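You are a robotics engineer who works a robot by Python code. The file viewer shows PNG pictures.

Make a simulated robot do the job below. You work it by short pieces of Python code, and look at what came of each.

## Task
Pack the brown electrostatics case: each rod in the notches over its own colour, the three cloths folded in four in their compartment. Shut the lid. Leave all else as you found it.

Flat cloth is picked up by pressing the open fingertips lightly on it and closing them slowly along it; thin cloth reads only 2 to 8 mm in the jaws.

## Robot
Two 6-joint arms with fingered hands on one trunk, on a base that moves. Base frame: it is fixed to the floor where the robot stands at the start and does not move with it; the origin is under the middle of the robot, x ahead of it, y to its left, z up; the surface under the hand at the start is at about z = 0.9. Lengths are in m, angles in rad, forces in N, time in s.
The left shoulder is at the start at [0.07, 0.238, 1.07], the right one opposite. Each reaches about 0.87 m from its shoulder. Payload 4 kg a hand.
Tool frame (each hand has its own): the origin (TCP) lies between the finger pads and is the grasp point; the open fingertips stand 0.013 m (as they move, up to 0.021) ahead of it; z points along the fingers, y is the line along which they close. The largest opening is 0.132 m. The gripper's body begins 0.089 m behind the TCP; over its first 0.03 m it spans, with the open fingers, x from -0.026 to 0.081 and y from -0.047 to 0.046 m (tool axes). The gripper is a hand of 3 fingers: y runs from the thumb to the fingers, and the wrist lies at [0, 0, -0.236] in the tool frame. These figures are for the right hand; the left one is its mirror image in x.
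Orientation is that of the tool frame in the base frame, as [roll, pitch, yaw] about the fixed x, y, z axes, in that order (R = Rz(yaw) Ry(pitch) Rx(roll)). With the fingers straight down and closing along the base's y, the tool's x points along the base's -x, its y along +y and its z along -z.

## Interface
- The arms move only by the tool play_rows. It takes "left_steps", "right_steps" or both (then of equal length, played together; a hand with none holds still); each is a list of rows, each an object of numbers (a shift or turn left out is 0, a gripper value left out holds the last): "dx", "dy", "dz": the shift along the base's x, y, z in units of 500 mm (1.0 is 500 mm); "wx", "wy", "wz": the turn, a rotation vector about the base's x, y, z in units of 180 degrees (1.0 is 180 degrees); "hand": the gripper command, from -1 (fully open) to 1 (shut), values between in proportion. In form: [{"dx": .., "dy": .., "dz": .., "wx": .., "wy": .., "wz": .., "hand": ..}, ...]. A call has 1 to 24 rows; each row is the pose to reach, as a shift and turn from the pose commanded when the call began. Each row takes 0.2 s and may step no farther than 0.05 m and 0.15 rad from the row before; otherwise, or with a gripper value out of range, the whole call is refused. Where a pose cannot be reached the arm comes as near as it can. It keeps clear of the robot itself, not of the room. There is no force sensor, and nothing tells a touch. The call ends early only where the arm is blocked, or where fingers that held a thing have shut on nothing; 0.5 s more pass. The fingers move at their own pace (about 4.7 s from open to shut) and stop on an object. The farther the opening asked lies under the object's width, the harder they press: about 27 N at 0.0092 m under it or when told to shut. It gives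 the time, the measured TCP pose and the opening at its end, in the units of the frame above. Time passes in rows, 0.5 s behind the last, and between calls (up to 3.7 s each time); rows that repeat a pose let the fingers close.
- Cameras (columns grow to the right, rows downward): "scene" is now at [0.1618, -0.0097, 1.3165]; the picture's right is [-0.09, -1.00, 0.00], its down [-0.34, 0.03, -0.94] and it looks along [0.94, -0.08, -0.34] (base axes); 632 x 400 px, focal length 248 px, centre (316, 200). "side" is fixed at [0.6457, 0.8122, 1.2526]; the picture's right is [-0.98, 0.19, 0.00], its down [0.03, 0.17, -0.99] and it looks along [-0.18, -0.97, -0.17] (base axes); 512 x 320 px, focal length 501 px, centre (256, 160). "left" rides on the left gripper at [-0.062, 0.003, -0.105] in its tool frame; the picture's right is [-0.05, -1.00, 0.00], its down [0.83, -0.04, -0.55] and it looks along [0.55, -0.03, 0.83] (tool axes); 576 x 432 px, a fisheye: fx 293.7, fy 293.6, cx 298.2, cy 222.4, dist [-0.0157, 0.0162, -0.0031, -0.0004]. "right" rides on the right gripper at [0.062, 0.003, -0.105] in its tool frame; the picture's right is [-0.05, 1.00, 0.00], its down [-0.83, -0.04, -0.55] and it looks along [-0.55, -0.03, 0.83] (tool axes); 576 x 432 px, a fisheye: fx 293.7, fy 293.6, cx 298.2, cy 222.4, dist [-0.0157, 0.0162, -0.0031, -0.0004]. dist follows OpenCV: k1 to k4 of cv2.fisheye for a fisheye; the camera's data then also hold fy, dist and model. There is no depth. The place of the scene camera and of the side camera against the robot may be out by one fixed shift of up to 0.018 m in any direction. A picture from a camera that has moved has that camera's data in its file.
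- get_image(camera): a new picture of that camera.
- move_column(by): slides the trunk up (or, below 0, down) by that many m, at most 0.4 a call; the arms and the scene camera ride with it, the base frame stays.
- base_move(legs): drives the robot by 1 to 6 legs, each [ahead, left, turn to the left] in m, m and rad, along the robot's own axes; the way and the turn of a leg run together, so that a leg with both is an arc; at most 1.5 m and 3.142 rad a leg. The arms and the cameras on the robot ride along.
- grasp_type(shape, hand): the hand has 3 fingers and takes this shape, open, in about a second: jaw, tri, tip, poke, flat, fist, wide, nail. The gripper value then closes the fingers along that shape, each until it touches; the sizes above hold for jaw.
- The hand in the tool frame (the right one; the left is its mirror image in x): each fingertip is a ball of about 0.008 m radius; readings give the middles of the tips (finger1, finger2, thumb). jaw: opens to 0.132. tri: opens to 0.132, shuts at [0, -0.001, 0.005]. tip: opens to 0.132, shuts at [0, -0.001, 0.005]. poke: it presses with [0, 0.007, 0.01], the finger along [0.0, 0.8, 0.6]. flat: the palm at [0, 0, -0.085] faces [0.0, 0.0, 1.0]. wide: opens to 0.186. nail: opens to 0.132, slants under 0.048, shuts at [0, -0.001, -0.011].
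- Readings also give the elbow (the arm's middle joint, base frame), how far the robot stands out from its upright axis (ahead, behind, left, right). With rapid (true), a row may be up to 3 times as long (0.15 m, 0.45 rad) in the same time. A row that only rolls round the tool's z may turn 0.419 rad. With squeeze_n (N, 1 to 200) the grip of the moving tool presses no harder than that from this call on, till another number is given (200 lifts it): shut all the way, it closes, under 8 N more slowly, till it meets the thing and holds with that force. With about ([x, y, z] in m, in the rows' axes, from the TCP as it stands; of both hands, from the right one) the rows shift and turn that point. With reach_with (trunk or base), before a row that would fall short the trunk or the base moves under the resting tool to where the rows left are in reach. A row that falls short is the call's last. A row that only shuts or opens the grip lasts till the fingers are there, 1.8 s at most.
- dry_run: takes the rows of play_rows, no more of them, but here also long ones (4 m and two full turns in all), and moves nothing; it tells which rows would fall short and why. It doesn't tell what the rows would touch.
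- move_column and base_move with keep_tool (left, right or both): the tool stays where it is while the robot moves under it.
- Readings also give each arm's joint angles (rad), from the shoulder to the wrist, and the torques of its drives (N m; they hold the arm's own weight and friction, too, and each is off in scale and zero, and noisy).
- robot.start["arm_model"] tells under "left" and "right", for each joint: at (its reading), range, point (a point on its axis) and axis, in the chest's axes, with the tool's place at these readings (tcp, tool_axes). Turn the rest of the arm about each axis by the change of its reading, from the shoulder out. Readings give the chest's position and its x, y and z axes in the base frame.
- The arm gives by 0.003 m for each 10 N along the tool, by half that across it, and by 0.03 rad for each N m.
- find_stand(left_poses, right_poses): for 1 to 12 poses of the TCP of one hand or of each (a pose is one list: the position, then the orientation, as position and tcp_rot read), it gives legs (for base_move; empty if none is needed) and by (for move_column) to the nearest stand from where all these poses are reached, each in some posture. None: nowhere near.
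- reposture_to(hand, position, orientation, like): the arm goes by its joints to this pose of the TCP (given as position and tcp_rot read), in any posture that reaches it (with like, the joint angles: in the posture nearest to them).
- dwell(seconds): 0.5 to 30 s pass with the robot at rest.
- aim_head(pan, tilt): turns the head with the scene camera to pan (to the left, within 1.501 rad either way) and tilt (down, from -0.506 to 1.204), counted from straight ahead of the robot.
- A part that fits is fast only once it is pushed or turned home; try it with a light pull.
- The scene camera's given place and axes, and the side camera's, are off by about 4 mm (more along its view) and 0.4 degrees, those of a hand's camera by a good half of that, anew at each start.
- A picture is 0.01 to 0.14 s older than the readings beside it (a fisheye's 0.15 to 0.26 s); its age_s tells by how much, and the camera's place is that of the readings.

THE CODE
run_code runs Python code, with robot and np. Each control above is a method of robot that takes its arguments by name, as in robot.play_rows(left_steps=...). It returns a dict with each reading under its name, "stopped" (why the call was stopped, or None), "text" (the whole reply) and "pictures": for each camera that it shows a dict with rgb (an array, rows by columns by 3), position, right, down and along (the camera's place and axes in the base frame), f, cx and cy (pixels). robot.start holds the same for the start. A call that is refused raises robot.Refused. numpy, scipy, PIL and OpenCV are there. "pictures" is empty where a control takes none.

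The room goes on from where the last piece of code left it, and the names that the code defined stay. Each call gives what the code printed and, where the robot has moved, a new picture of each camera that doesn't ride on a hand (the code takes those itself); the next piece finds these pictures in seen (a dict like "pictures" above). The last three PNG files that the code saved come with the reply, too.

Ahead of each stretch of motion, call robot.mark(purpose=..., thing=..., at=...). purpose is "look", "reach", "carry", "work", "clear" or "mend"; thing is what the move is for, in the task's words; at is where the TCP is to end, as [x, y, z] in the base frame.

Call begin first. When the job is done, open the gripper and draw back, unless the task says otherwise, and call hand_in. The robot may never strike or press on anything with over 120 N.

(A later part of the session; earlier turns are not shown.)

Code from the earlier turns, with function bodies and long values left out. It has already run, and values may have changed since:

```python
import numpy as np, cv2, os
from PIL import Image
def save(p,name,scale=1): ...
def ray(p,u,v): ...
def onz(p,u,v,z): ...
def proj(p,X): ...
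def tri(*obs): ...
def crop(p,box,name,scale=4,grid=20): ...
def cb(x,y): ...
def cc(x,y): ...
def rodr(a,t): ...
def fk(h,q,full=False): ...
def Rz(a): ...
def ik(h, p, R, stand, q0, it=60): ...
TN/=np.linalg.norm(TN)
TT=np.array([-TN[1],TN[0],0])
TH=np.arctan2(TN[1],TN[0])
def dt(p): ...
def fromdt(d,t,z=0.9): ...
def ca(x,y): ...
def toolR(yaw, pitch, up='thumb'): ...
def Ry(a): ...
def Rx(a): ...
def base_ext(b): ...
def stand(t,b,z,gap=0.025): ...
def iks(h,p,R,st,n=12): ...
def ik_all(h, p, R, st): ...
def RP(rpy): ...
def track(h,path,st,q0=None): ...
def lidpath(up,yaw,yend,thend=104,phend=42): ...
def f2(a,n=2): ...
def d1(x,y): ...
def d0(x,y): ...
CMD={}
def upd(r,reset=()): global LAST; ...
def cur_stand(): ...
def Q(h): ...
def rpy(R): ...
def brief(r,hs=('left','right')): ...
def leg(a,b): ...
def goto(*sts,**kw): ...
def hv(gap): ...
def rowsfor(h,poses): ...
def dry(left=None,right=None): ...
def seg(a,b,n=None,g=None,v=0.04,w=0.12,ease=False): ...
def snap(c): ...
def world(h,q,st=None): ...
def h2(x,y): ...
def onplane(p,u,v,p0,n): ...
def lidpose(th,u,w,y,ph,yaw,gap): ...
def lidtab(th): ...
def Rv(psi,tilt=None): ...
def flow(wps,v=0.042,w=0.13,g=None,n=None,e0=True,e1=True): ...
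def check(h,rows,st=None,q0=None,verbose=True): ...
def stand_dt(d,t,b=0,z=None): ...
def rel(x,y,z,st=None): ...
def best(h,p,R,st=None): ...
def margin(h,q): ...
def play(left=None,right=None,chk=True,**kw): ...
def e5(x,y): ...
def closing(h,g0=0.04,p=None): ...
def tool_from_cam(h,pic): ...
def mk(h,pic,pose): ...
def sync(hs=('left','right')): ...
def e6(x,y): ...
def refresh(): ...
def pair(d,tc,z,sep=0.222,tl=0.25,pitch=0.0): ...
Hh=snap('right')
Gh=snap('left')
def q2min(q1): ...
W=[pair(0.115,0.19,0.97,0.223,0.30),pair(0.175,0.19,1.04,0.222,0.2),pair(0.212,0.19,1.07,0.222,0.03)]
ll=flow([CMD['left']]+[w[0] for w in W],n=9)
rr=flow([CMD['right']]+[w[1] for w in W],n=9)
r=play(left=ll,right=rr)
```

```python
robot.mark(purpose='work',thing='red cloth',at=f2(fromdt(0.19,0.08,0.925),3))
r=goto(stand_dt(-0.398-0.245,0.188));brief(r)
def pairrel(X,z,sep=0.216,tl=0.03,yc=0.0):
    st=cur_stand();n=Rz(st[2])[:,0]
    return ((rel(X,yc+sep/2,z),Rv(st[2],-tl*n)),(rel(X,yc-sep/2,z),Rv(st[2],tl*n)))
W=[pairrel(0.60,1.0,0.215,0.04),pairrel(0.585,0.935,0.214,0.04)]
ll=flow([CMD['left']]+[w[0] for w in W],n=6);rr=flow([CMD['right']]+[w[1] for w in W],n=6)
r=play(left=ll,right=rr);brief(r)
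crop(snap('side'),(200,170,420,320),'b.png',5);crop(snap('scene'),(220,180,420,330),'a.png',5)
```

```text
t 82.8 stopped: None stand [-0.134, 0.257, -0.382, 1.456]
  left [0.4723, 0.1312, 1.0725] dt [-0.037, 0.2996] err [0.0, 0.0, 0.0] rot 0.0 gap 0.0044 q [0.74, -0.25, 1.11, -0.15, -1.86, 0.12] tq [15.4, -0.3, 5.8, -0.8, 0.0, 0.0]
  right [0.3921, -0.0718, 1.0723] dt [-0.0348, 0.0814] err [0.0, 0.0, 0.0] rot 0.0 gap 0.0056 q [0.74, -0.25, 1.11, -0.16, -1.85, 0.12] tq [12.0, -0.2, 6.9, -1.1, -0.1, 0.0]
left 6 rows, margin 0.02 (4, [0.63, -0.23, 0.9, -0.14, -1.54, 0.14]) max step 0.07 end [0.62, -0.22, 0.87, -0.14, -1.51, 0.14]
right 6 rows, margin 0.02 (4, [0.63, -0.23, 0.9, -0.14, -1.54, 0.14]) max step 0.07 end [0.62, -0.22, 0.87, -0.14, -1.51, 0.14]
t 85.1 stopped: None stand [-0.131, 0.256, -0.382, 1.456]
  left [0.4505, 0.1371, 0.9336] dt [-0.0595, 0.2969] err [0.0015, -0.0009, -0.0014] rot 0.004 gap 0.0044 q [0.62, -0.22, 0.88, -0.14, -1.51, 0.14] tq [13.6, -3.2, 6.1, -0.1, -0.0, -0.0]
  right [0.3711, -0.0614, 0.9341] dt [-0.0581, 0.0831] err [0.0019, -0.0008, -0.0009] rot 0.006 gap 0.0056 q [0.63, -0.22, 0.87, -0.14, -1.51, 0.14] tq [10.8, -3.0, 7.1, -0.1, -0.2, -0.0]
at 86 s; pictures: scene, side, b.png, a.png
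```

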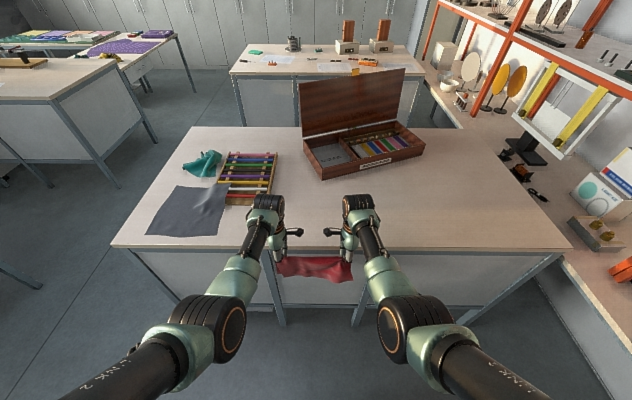

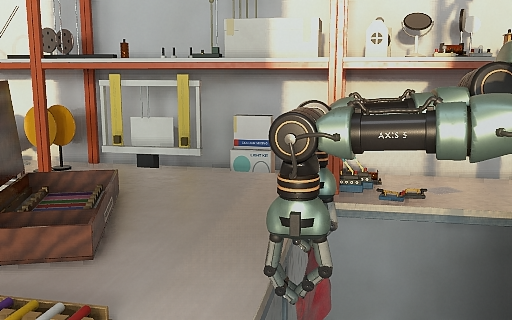

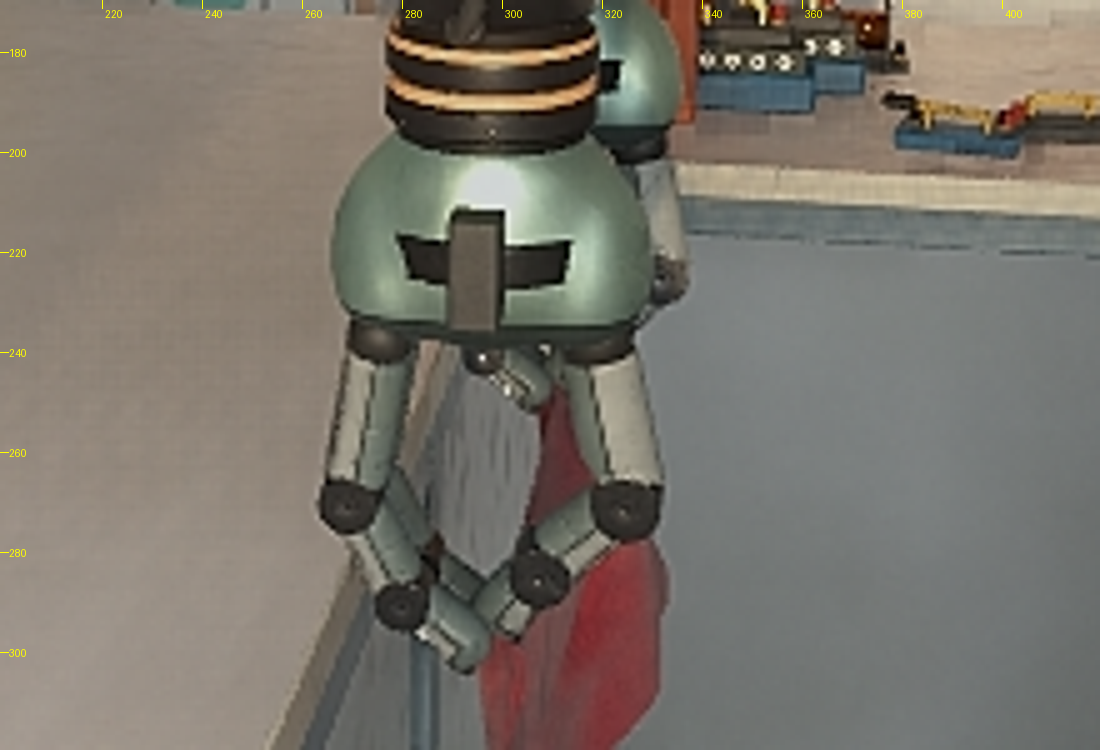

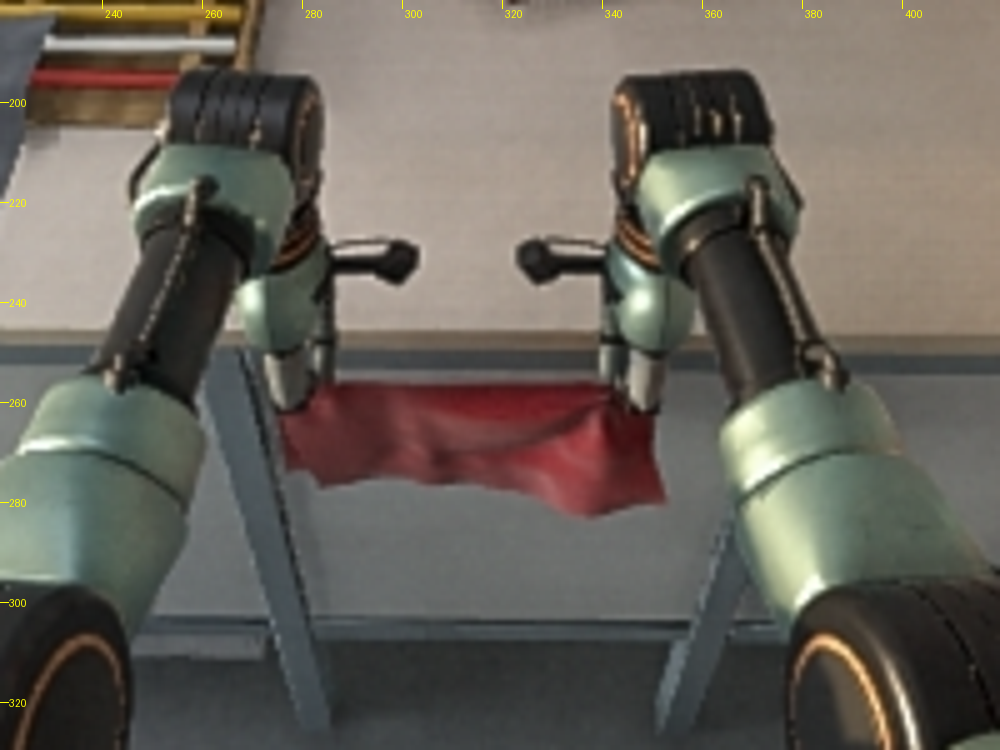

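```python
r=goto(stand_dt(-0.39,0.188));brief(r)
crop(snap('side'),(90,200,280,320),'b.png',6);
Hh=snap('right');Gh=snap('left')
Image.fromarray(np.hstack([Gh['rgb'],Hh['rgb']])).resize((1728,648)).save('c.png')
crop(snap('scene'),(220,200,420,330),'a.png',5)
```

```text
t 88.3 stopped: None stand [0.107, 0.16, -0.386, 1.456]
  left [0.6883, 0.0387, 0.9334] dt [0.1979, 0.2954] err [0.0, 0.0, 0.0] rot 0.0 gap 0.0044 q [0.62, -0.22, 0.88, -0.14, -1.51, 0.14] tq [13.3, -3.7, 5.9, -0.2, -0.1, -0.1]
  right [0.608, -0.1592, 0.9344] dt [0.1981, 0.0818] err [0.0, 0.0, 0.0] rot 0.0 gap 0.0056 q [0.62, -0.22, 0.88, -0.14, -1.51, 0.14] tq [10.6, -3.0, 7.0, -0.2, -0.2, -0.0]
at 88 s; pictures: scene, side, b.png, c.png, a.png
```

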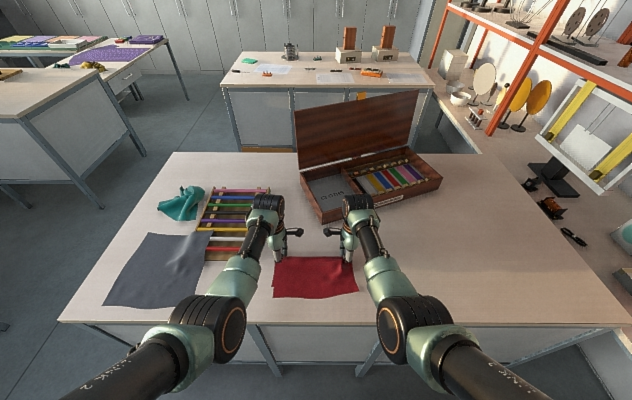

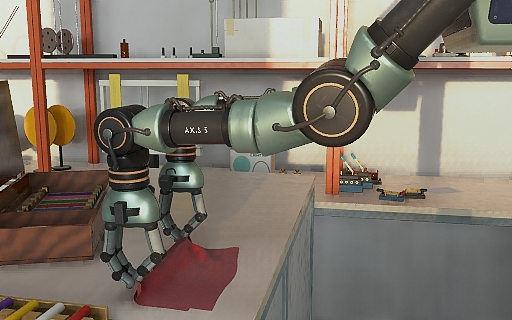

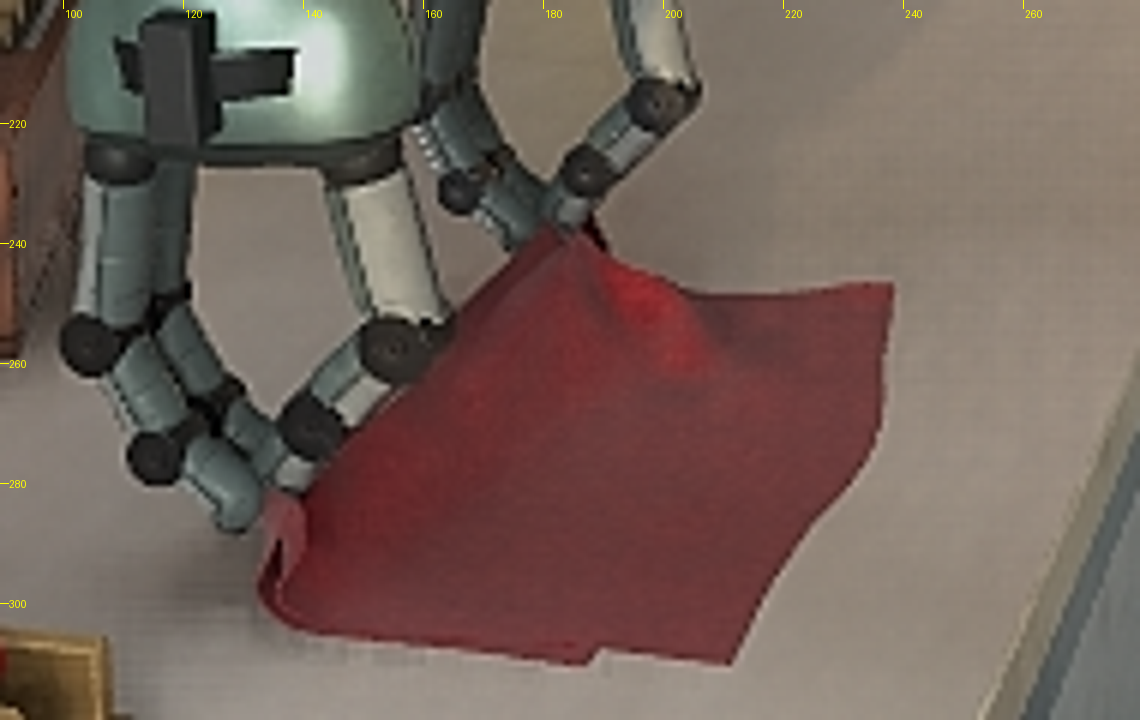

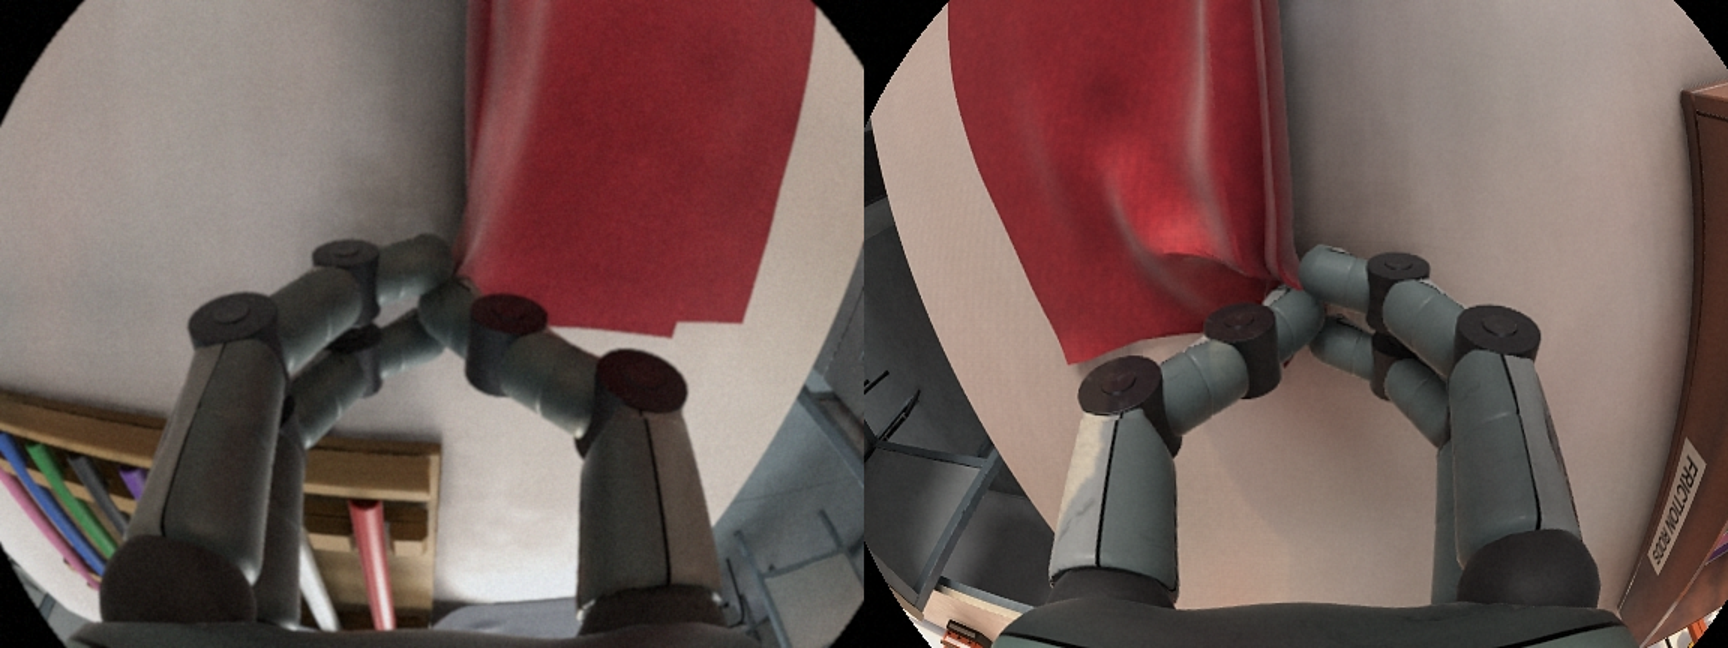

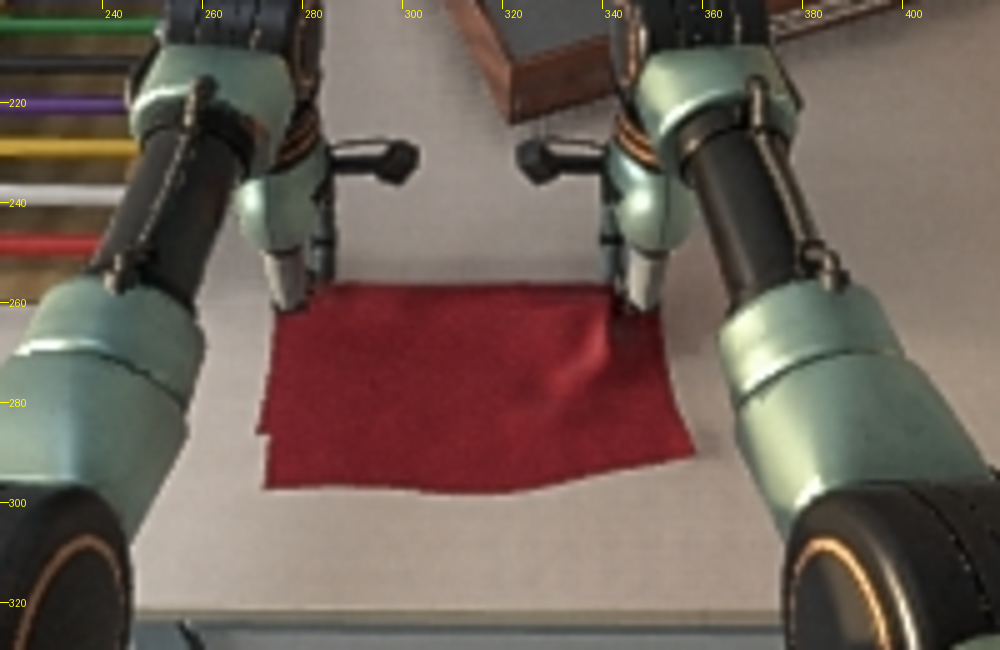

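```python
sync()
def mv(h,dp,g=None,R=None): return (CMD[h][0]+np.array(dp),CMD[h][1] if R is None else R,g)
rows={}
for h in('left','right'):
    rows[h]=[mv(h,TN*0.005+[0,0,-0.005]),mv(h,TN*0.010+[0,0,-0.011]),mv(h,TN*0.012+[0,0,-0.013])]+[mv(h,TN*0.012+[0,0,-0.012],hv(0.024))]*4+[mv(h,TN*0.013+[0,0,dz],hv(0.028)) for dz in(-0.004,0.012,0.035,0.055)]
robot.mark(purpose='clear',thing='red cloth',at=f2(rows['right'][-1][0],3))
r=play(**rows);brief(r)
crop(snap('side'),(90,200,280,320),'b.png',6);
Hh=snap('right');Gh=snap('left')
def both(G,H,name): Image.fromarray(np.hstack([G['rgb'],H['rgb']])).resize((1728,648),Image.BICUBIC).save(name)
both(Gh,Hh,'c.png')
crop(snap('scene'),(220,200,420,330),'a.png',5)
```

```text
left sync shift [-0.0, 0.0019, 0.0007] 0.0018
right sync shift [-0.0013, 0.0002, 0.0006] 0.0031
left 11 rows, margin 0.02 (10, [0.66, -0.23, 0.99, -0.14, -1.66, 0.13]) max step 0.09 end [0.66, -0.23, 0.99, -0.14, -1.66, 0.13]
right 11 rows, margin 0.01 (10, [0.66, -0.24, 0.99, -0.15, -1.66, 0.13]) max step 0.09 end [0.66, -0.24, 0.99, -0.15, -1.66, 0.13]
t 91.2 stopped: None stand [0.106, 0.16, -0.386, 1.456]
  left [0.6996, 0.0345, 0.9887] dt [0.2099, 0.2958] err [-0.0007, -0.0012, -0.0004] rot 0.003 gap 0.0294 q [0.66, -0.24, 0.99, -0.14, -1.66, 0.13] tq [14.3, -3.7, 5.7, -0.0, 0.1, 0.0]
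  right [0.6197, -0.1636, 0.99] dt [0.2106, 0.0821] err [0.0009, 0.0003, 0.0] rot 0.003 gap 0.0272 q [0.67, -0.24, 0.98, -0.14, -1.66, 0.13] tq [11.4, -2.7, 6.6, 0.1, -0.0, 0.0]
at 91 s; pictures: scene, side, b.png, c.png, a.png
```

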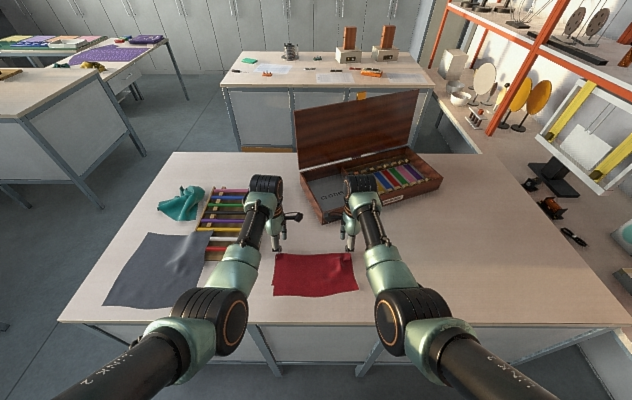

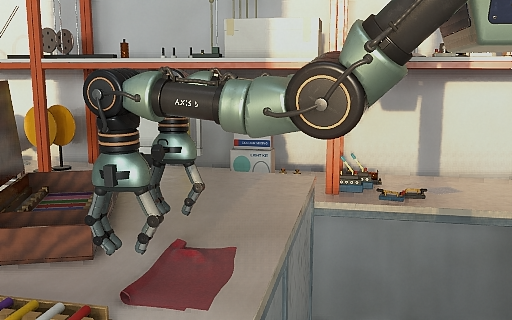

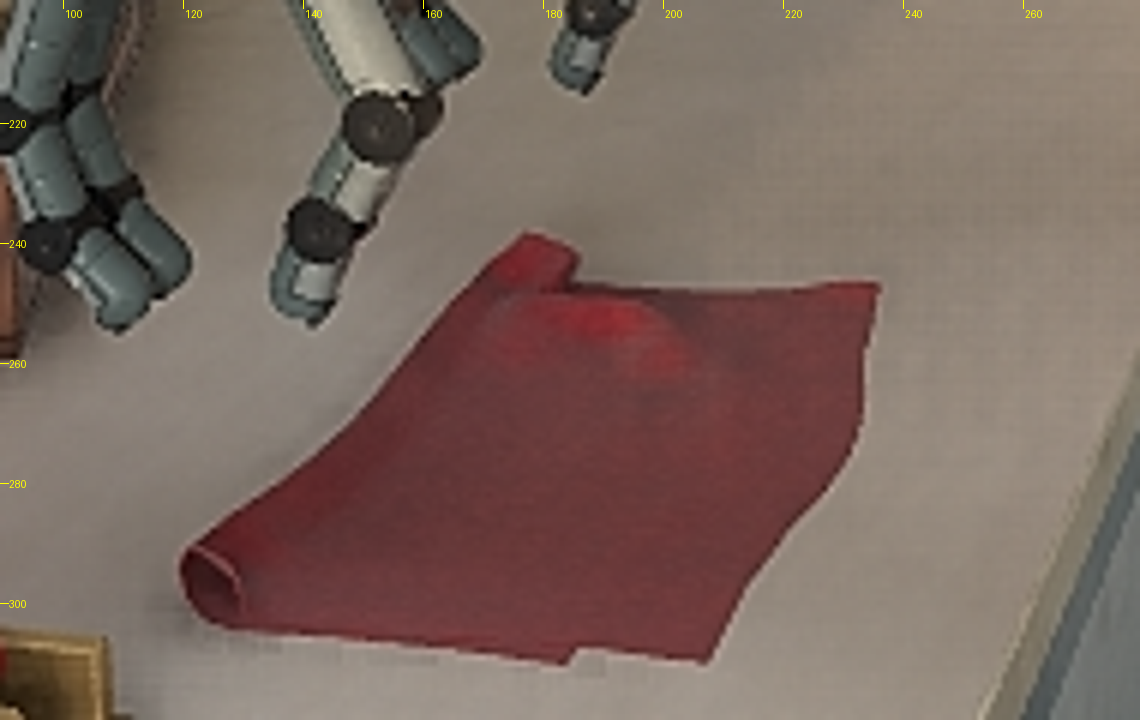

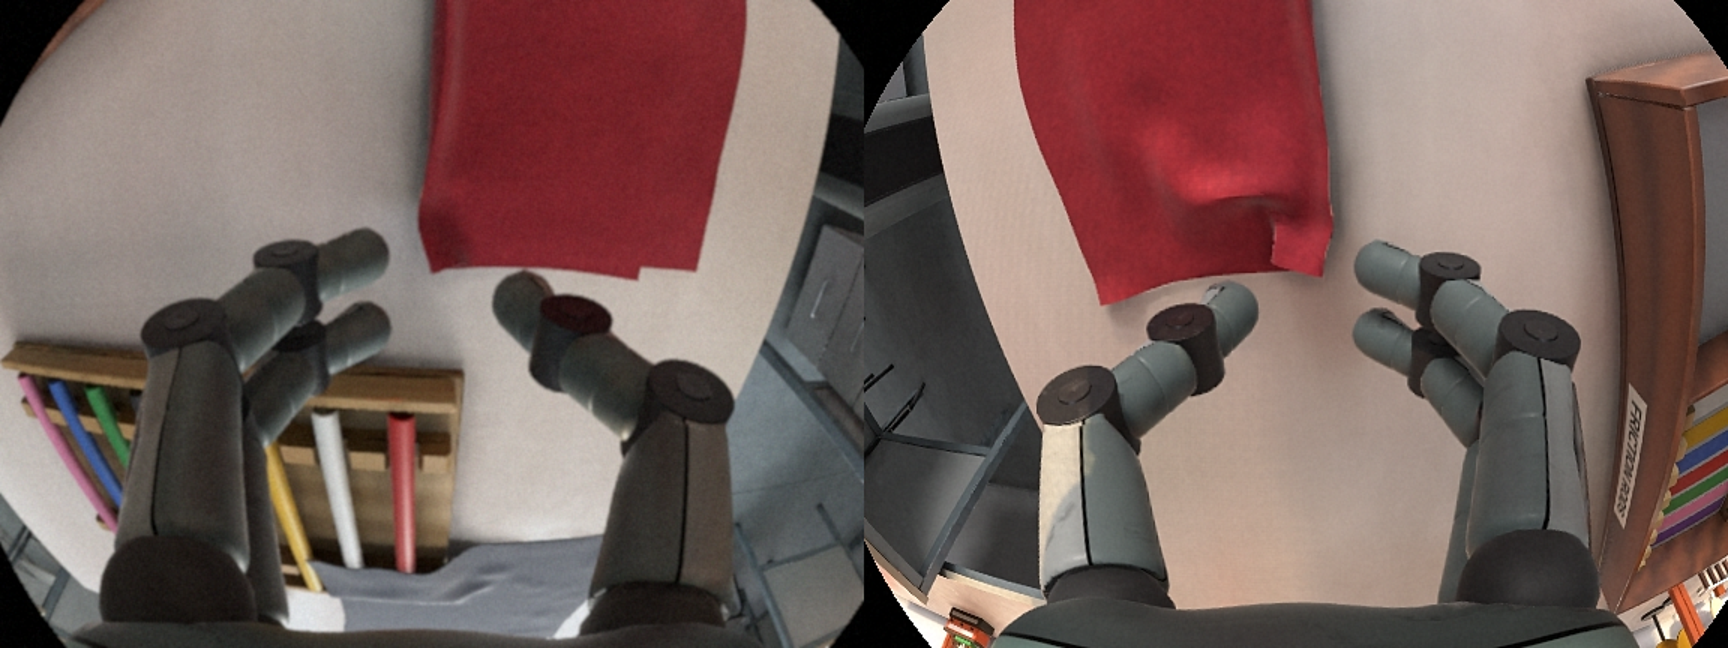

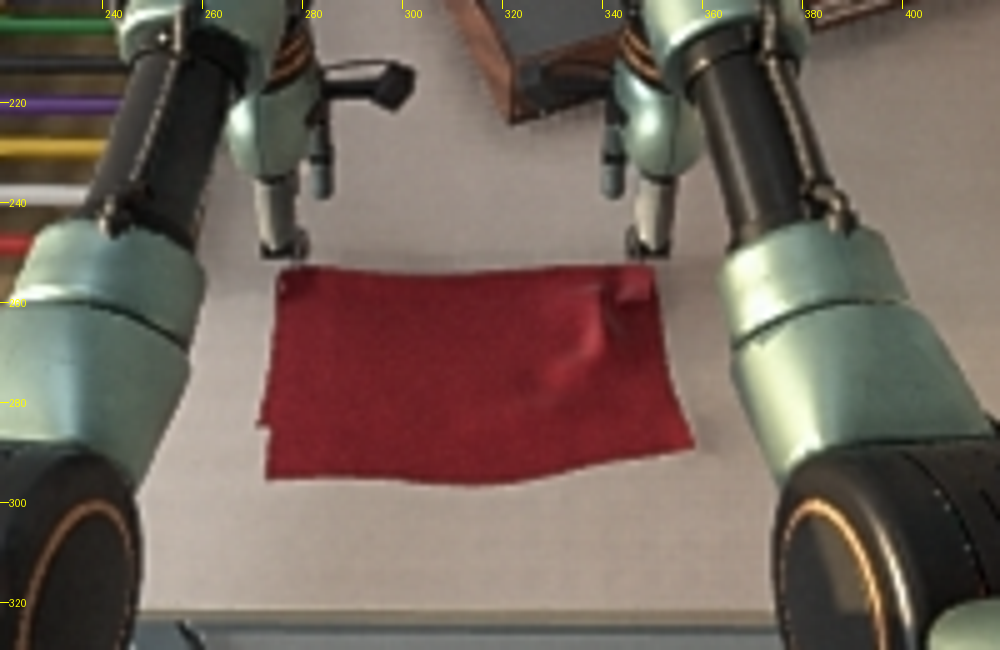

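```python
def bl(x,y): return (x/1.5-.17,y/1.5-.17)
def br(x,y): return ((x-864)/1.5-.17,y/1.5-.17)
print('L top',dt(onz(Gh,*bl(696,271),.902)),'L bot',dt(onz(Gh,*bl(638,280),.901)),'L fold',dt(onz(Gh,*bl(430,272),.908)))
print('R top',dt(onz(Hh,*br(1101,306),.902)),'R fold',dt(onz(Hh,*br(1323,276),.908)),'mid',dt(onz(Hh,*br(1020,80),.902)),dt(onz(Hh,*br(1318,80),.906)))
upd(r,('left','right'))
A=pair(0.17,0.19,0.9145,0.212,0.02);B=pair(0.203,0.19,0.9145,0.212,0.0)
rows={}
for i,h in enumerate(('left','right')):
    a,b=A[i],B[i]
    rows[h]=flow([CMD[h],(fromdt(0.185,dt(a[0])[1],0.95),Rv(TH,(-1,1)[i]*0.05*TN)),(a[0]+[0,0,0.01],a[1])],v=0.03,n=5,e1=False)+[(a[0]+[0,0,0.003],a[1],None),(a[0],a[1],None)]+seg(a,b,n=6)
robot.mark(purpose='work',thing='red cloth',at=f2(B[1][0],3))
r=play(**rows);brief(r)
crop(snap('side'),(90,200,280,320),'b.png',6);Hh=snap('right');Gh=snap('left');both(Gh,Hh,'c.png')
crop(snap('scene'),(220,200,420,330),'a.png',5)
```

```text
L top [0.0761 0.3123] L bot [0.11   0.3212] L fold [0.217  0.3211]
R top [0.0933 0.0439] R fold [0.2142 0.0557] mid [0.0732 0.1714] [0.2161 0.1453]
left 13 rows, margin -0.04 (4, [0.51, -0.25, 1.02, -0.2, -1.54, 0.13]) max step 0.06 end [0.68, -0.23, 0.71, -0.18, -1.4, 0.17]
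right 13 rows, margin -0.05 (4, [0.51, -0.25, 1.02, -0.2, -1.54, 0.13]) max step 0.06 end [0.68, -0.23, 0.7, -0.18, -1.4, 0.18]
Traceback (most recent call last):
  File "code48", line 13, in <module>
    r=play(**rows);brief(r)
  File "code28", line 14, in play
    assert t.startswith('every row'),t
           ~~~~~~~~~~~~^^^^^^^^^^^^^
AssertionError: left hand would fall short: row 4, 5, 6, 7, 8 (row 4: the arm would meet the robot's body; short by 0.003 m and 0.0 rad; another posture of the arm reaches the last pose; with reach_with the robot looks for a place from which the rows are in reach)
right hand would fall short: row 4, 5, 6, 7, 8 (row 4: the arm would meet the robot's body; short by 0.009 m and 0.0 rad; another posture of the arm reaches the last pose; with reach_with the robot looks for a place from which the rows are in reach)
left fingertips at the last pose, as now bent (base frame): [[0.709, 0.017, 0.91], [0.718, 0.04, 0.91], [0.672, 0.045, 0.911]]
right fingertips at the last pose, as now bent (base frame): [[0.638, -0.156, 0.908], [0.629, -0.179, 0.908], [0.592, -0.151, 0.91]]
at 91 s; pictures: scene, side
```

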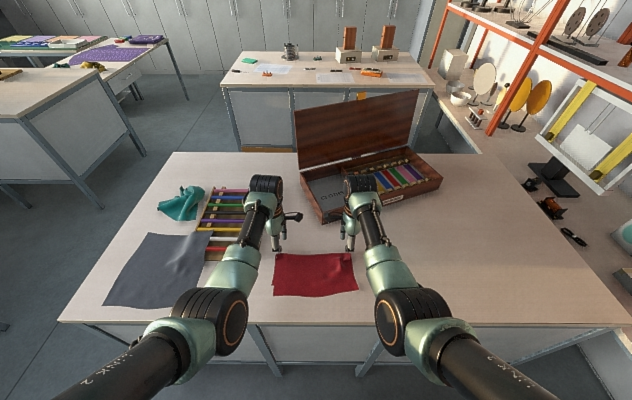

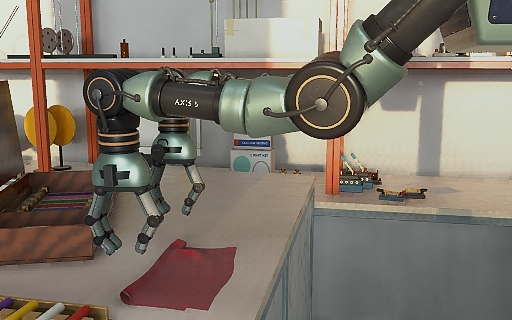

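```python
a=(fromdt(0.168,0.294,0.9158),Rv(TH,-0.15*TN));b=(fromdt(0.202,0.296,0.9158),Rv(TH,-0.15*TN))
rows=flow([CMD['left'],(fromdt(0.19,0.294,0.955),Rv(TH,-0.14*TN)),(a[0]+[0,0,0.01],a[1])],v=0.03,n=4,e1=False)+[(a[0]+[0,0,0.003],a[1],None),(a[0],a[1],None)]+seg(a,b,n=6)
robot.mark(purpose='work',thing='red cloth',at=f2(b[0],3))
r=play(left=rows);brief(r,['left'])
crop(snap('side'),(90,200,280,320),'b.png',6);Hh=snap('right');Gh=snap('left');both(Gh,Hh,'c.png')
crop(snap('scene'),(220,200,420,330),'a.png',5)
```

```text
left 12 rows, margin 0.0 (3, [0.48, -0.2, 1.07, -0.02, -1.55, 0.09]) max step 0.06 end [0.65, -0.17, 0.78, 0.01, -1.42, 0.1]
t 94.3 stopped: None stand [0.105, 0.161, -0.386, 1.456]
  left [0.6923, 0.0375, 0.9175] dt [0.2021, 0.2958] err [-0.0, -0.0002, 0.0017] rot 0.004 gap 0.0289 q [0.65, -0.17, 0.79, 0.01, -1.42, 0.1] tq [12.0, -2.6, 5.0, -0.1, 0.0, -0.0]
at 94 s; pictures: scene, side, b.png, c.png, a.png
```

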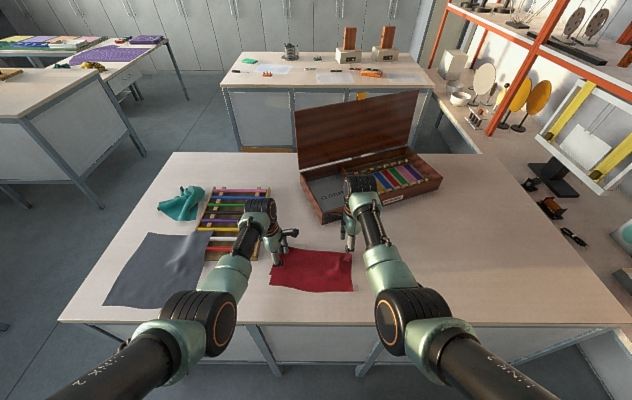

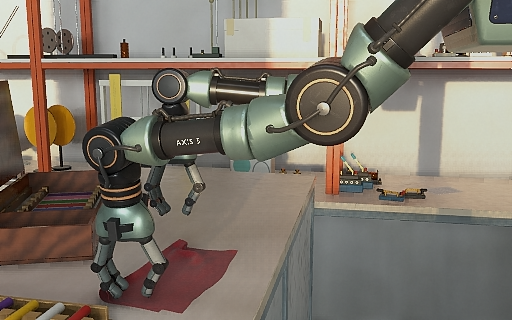

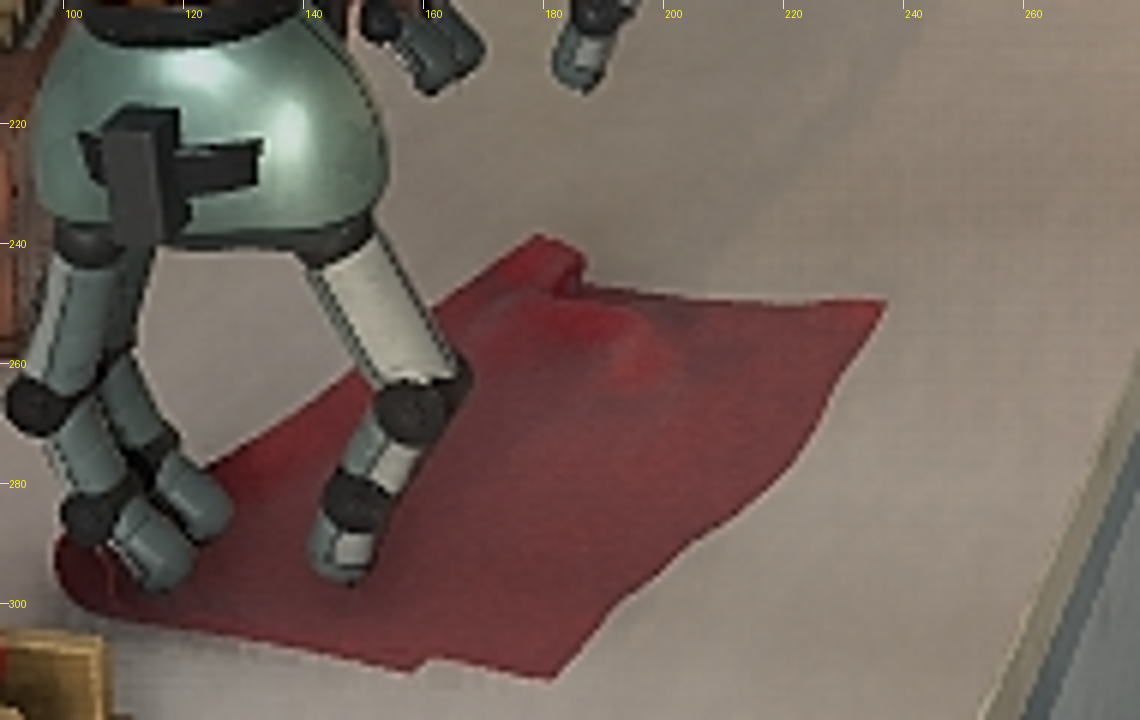

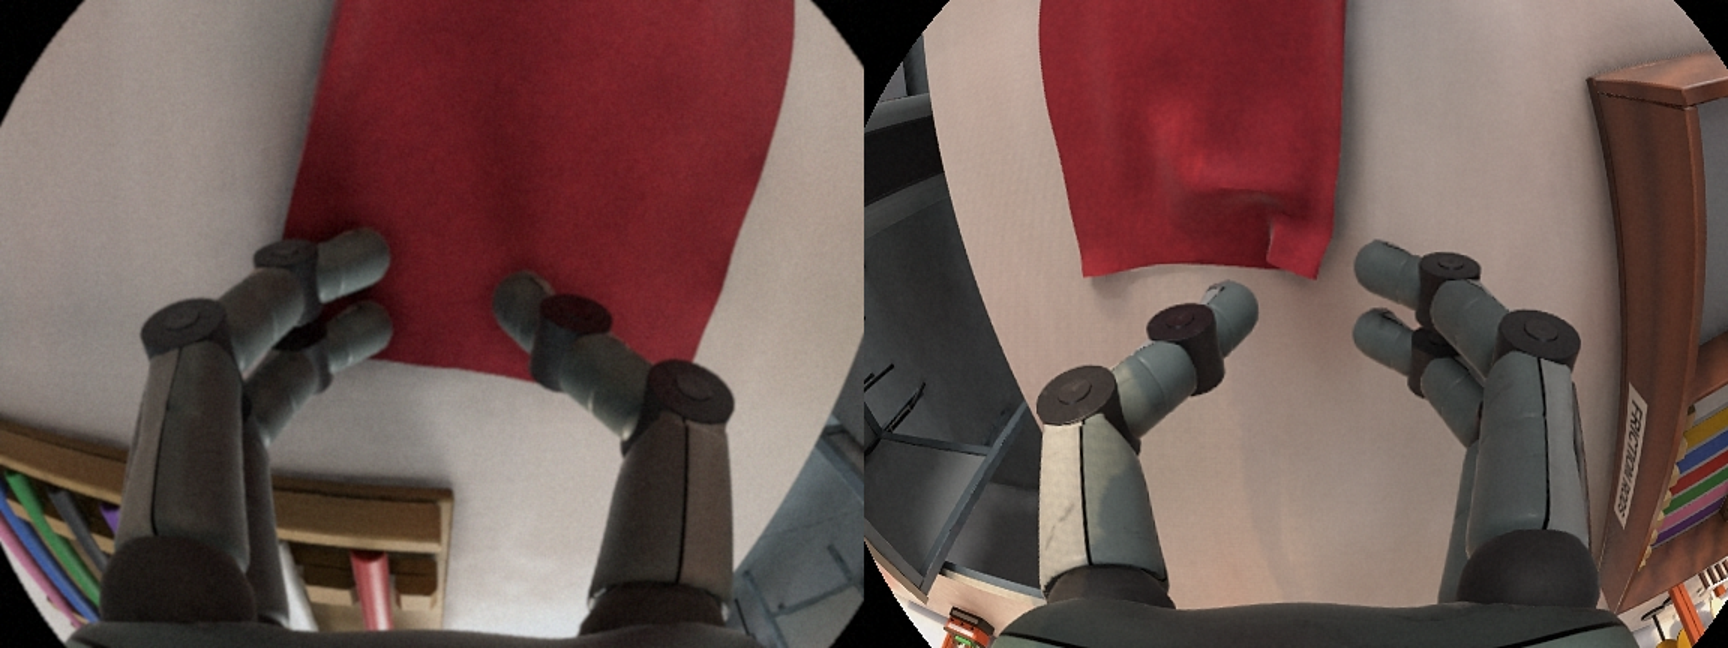

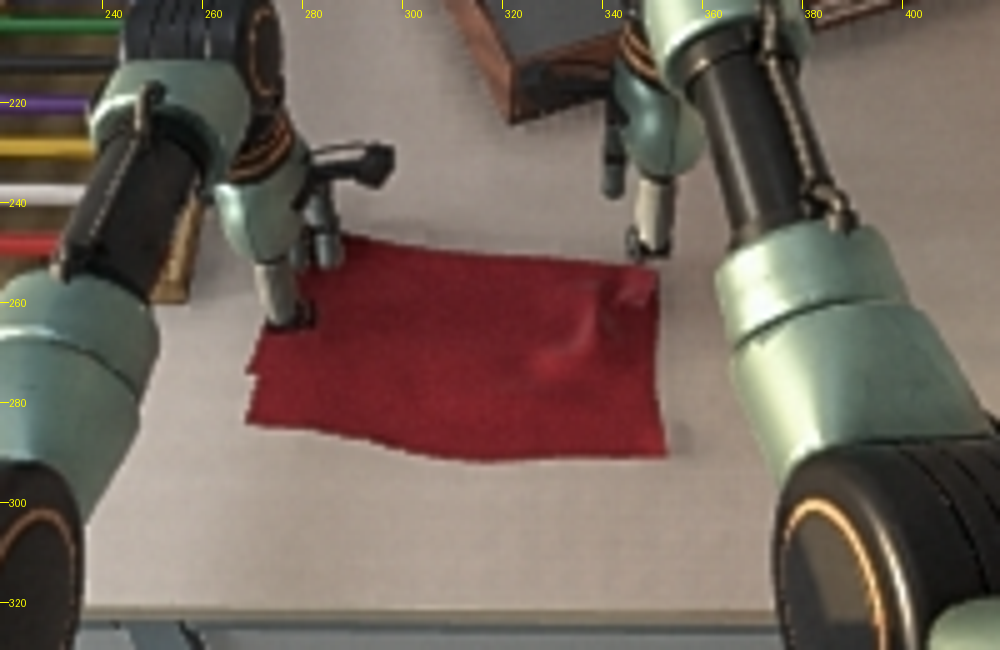

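```python
a=(fromdt(0.202,0.298,0.9225),Rv(TH,-0.13*TN-0.04*TT));b=(fromdt(0.238,0.298,0.9215),Rv(TH,-0.10*TN-0.12*TT))
rows=[(a[0],a[1],None)]+seg(a,b,n=6)
robot.mark(purpose='work',thing='red cloth',at=f2(b[0],3))
r=play(left=rows);brief(r,['left'])
crop(snap('side'),(70,200,260,320),'b.png',6);Hh=snap('right');Gh=snap('left');both(Gh,Hh,'c.png')
crop(snap('scene'),(220,200,420,330),'a.png',5)
```

```text
left 7 rows, margin 0.05 (0, [0.6, -0.18, 0.88, -0.02, -1.43, 0.1]) max step 0.09 end [0.7, -0.18, 0.71, -0.05, -1.28, 0.12]
t 96.2 stopped: None stand [0.106, 0.16, -0.386, 1.456]
  left [0.7267, 0.0257, 0.9214] dt [0.2384, 0.2978] err [0.0003, -0.0003, -0.0001] rot 0.001 gap 0.0292 q [0.69, -0.18, 0.72, -0.06, -1.29, 0.12] tq [13.8, -3.2, 5.8, -0.0, 0.2, 0.0]
at 96 s; pictures: scene, side, b.png, c.png, a.png
```

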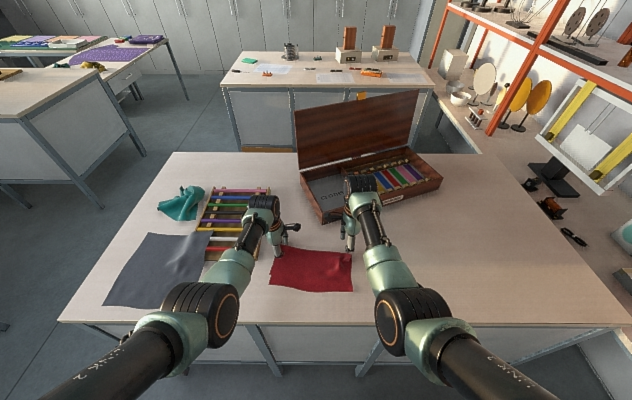

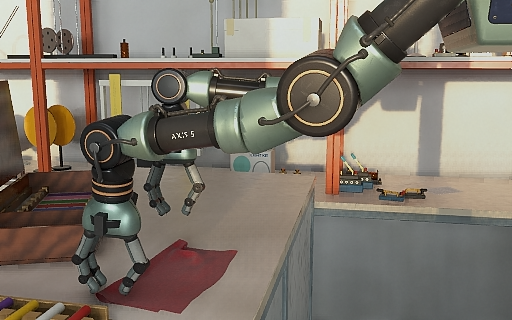

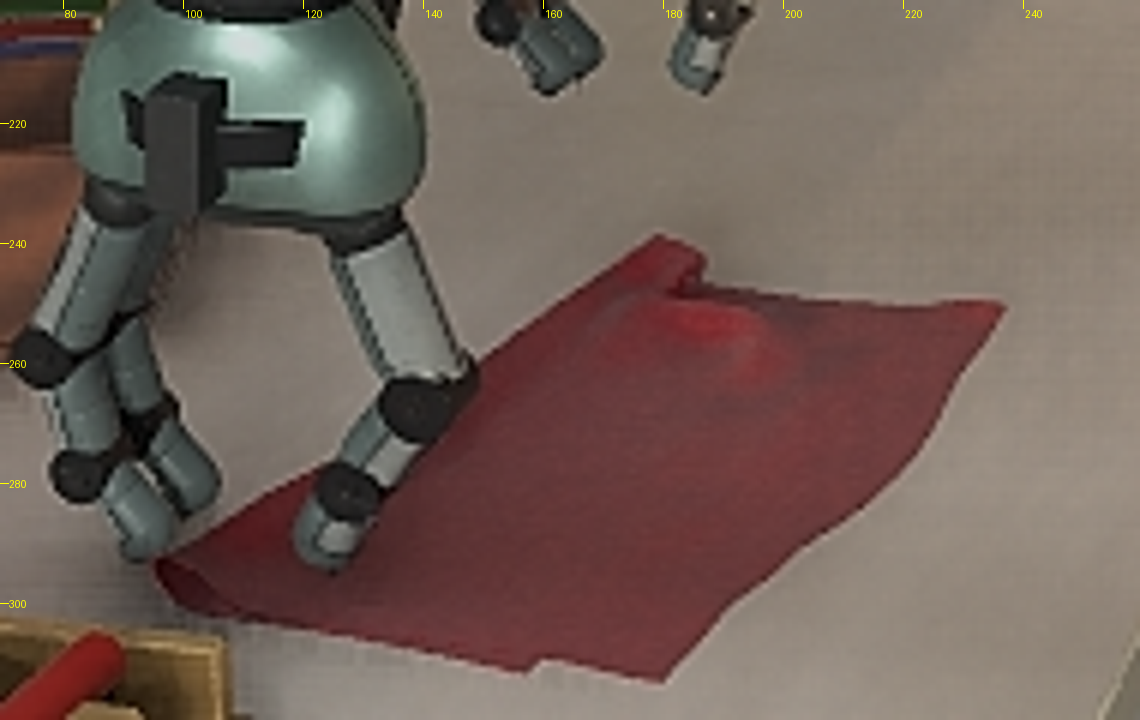

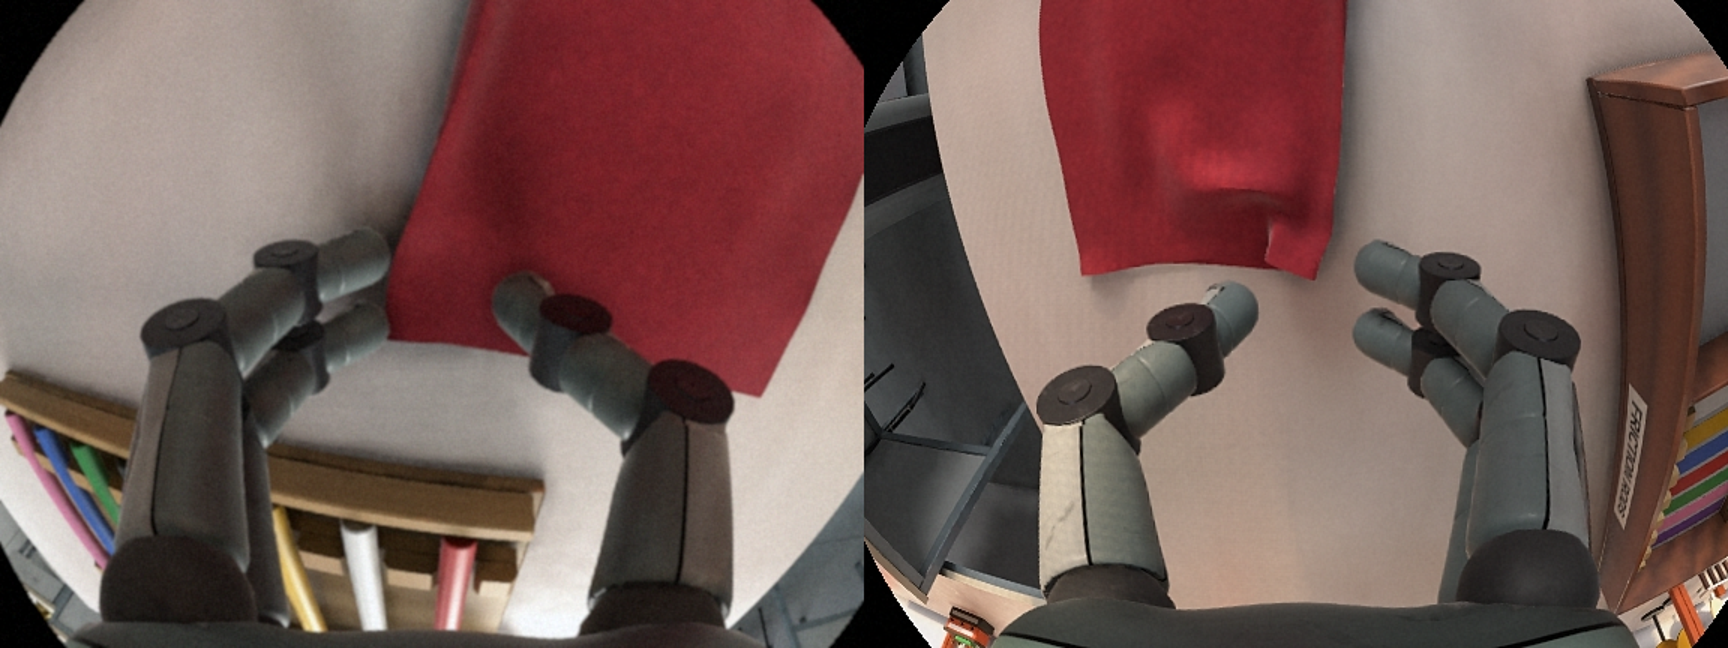

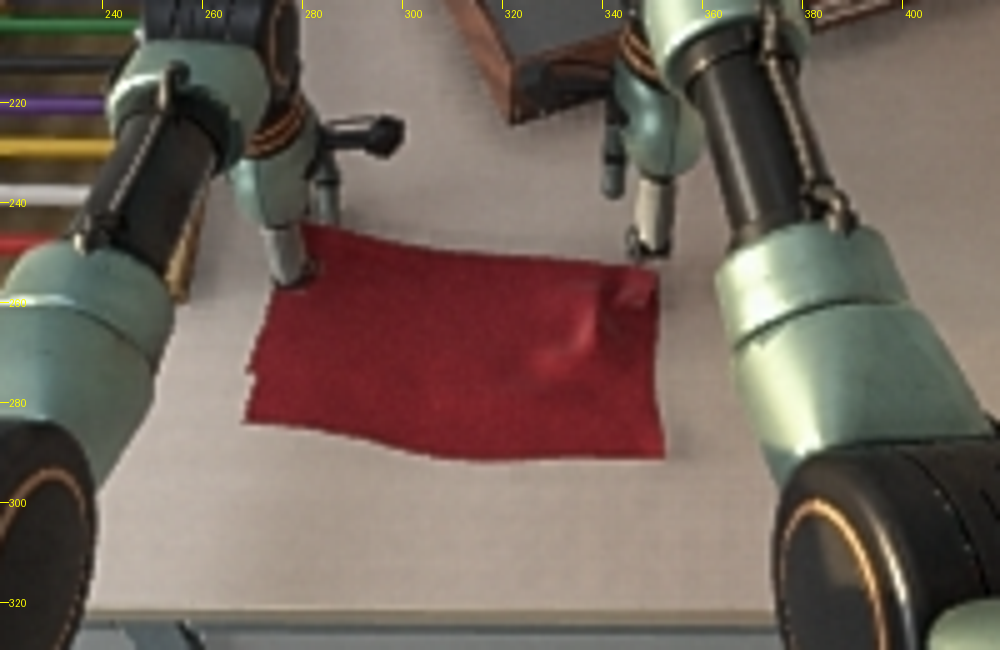

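```python
A=pairrel(0.592,0.985,0.226,0.03)
ll=flow([CMD['left'],(CMD['left'][0]+[0,0,0.025],CMD['left'][1]),A[0]],n=5,g=hv(0.028));rr=seg(CMD['right'],A[1],n=5)
robot.mark(purpose='clear',thing='red cloth',at=f2(A[0][0],3))
r=play(left=ll,right=rr)
robot.mark(purpose='reach',thing='grey cloth',at=f2(fromdt(0.16,0.79,0.915),3))
r=goto(stand_dt(-0.428,0.678));brief(r)
pp=sync();Gh,Hh=pp['left'],pp['right'];both(Gh,Hh,'c.png');S7=snap('scene')
```

```text
left 5 rows, margin 0.01 (4, [0.63, -0.23, 1.01, -0.16, -1.66, 0.12]) max step 0.11 end [0.63, -0.23, 1.01, -0.16, -1.66, 0.12]
right 5 rows, margin 0.01 (4, [0.63, -0.23, 1.01, -0.16, -1.66, 0.12]) max step 0.01 end [0.63, -0.23, 1.01, -0.16, -1.66, 0.12]
t 100.7 stopped: None stand [0.25, 0.623, -0.383, 1.456]
  left [0.8413, 0.5063, 0.9854] dt [0.1633, 0.7862] err [0.0, 0.0, 0.0] rot 0.0 gap 0.0292 q [0.63, -0.24, 1.02, -0.16, -1.66, 0.12] tq [13.1, -2.6, 6.0, -0.1, -0.0, -0.0]
  right [0.7565, 0.2971, 0.9847] dt [0.1636, 0.5604] err [0.0, 0.0, 0.0] rot 0.0 gap 0.0272 q [0.63, -0.23, 1.03, -0.16, -1.66, 0.12] tq [10.7, -3.6, 7.0, 0.1, -0.1, 0.0]
left sync shift [0.0013, 0.0014, -0.0] 0.0021
right sync shift [-0.0, -0.0002, -0.0002] 0.0024
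at 101 s; pictures: scene, side, c.png
```

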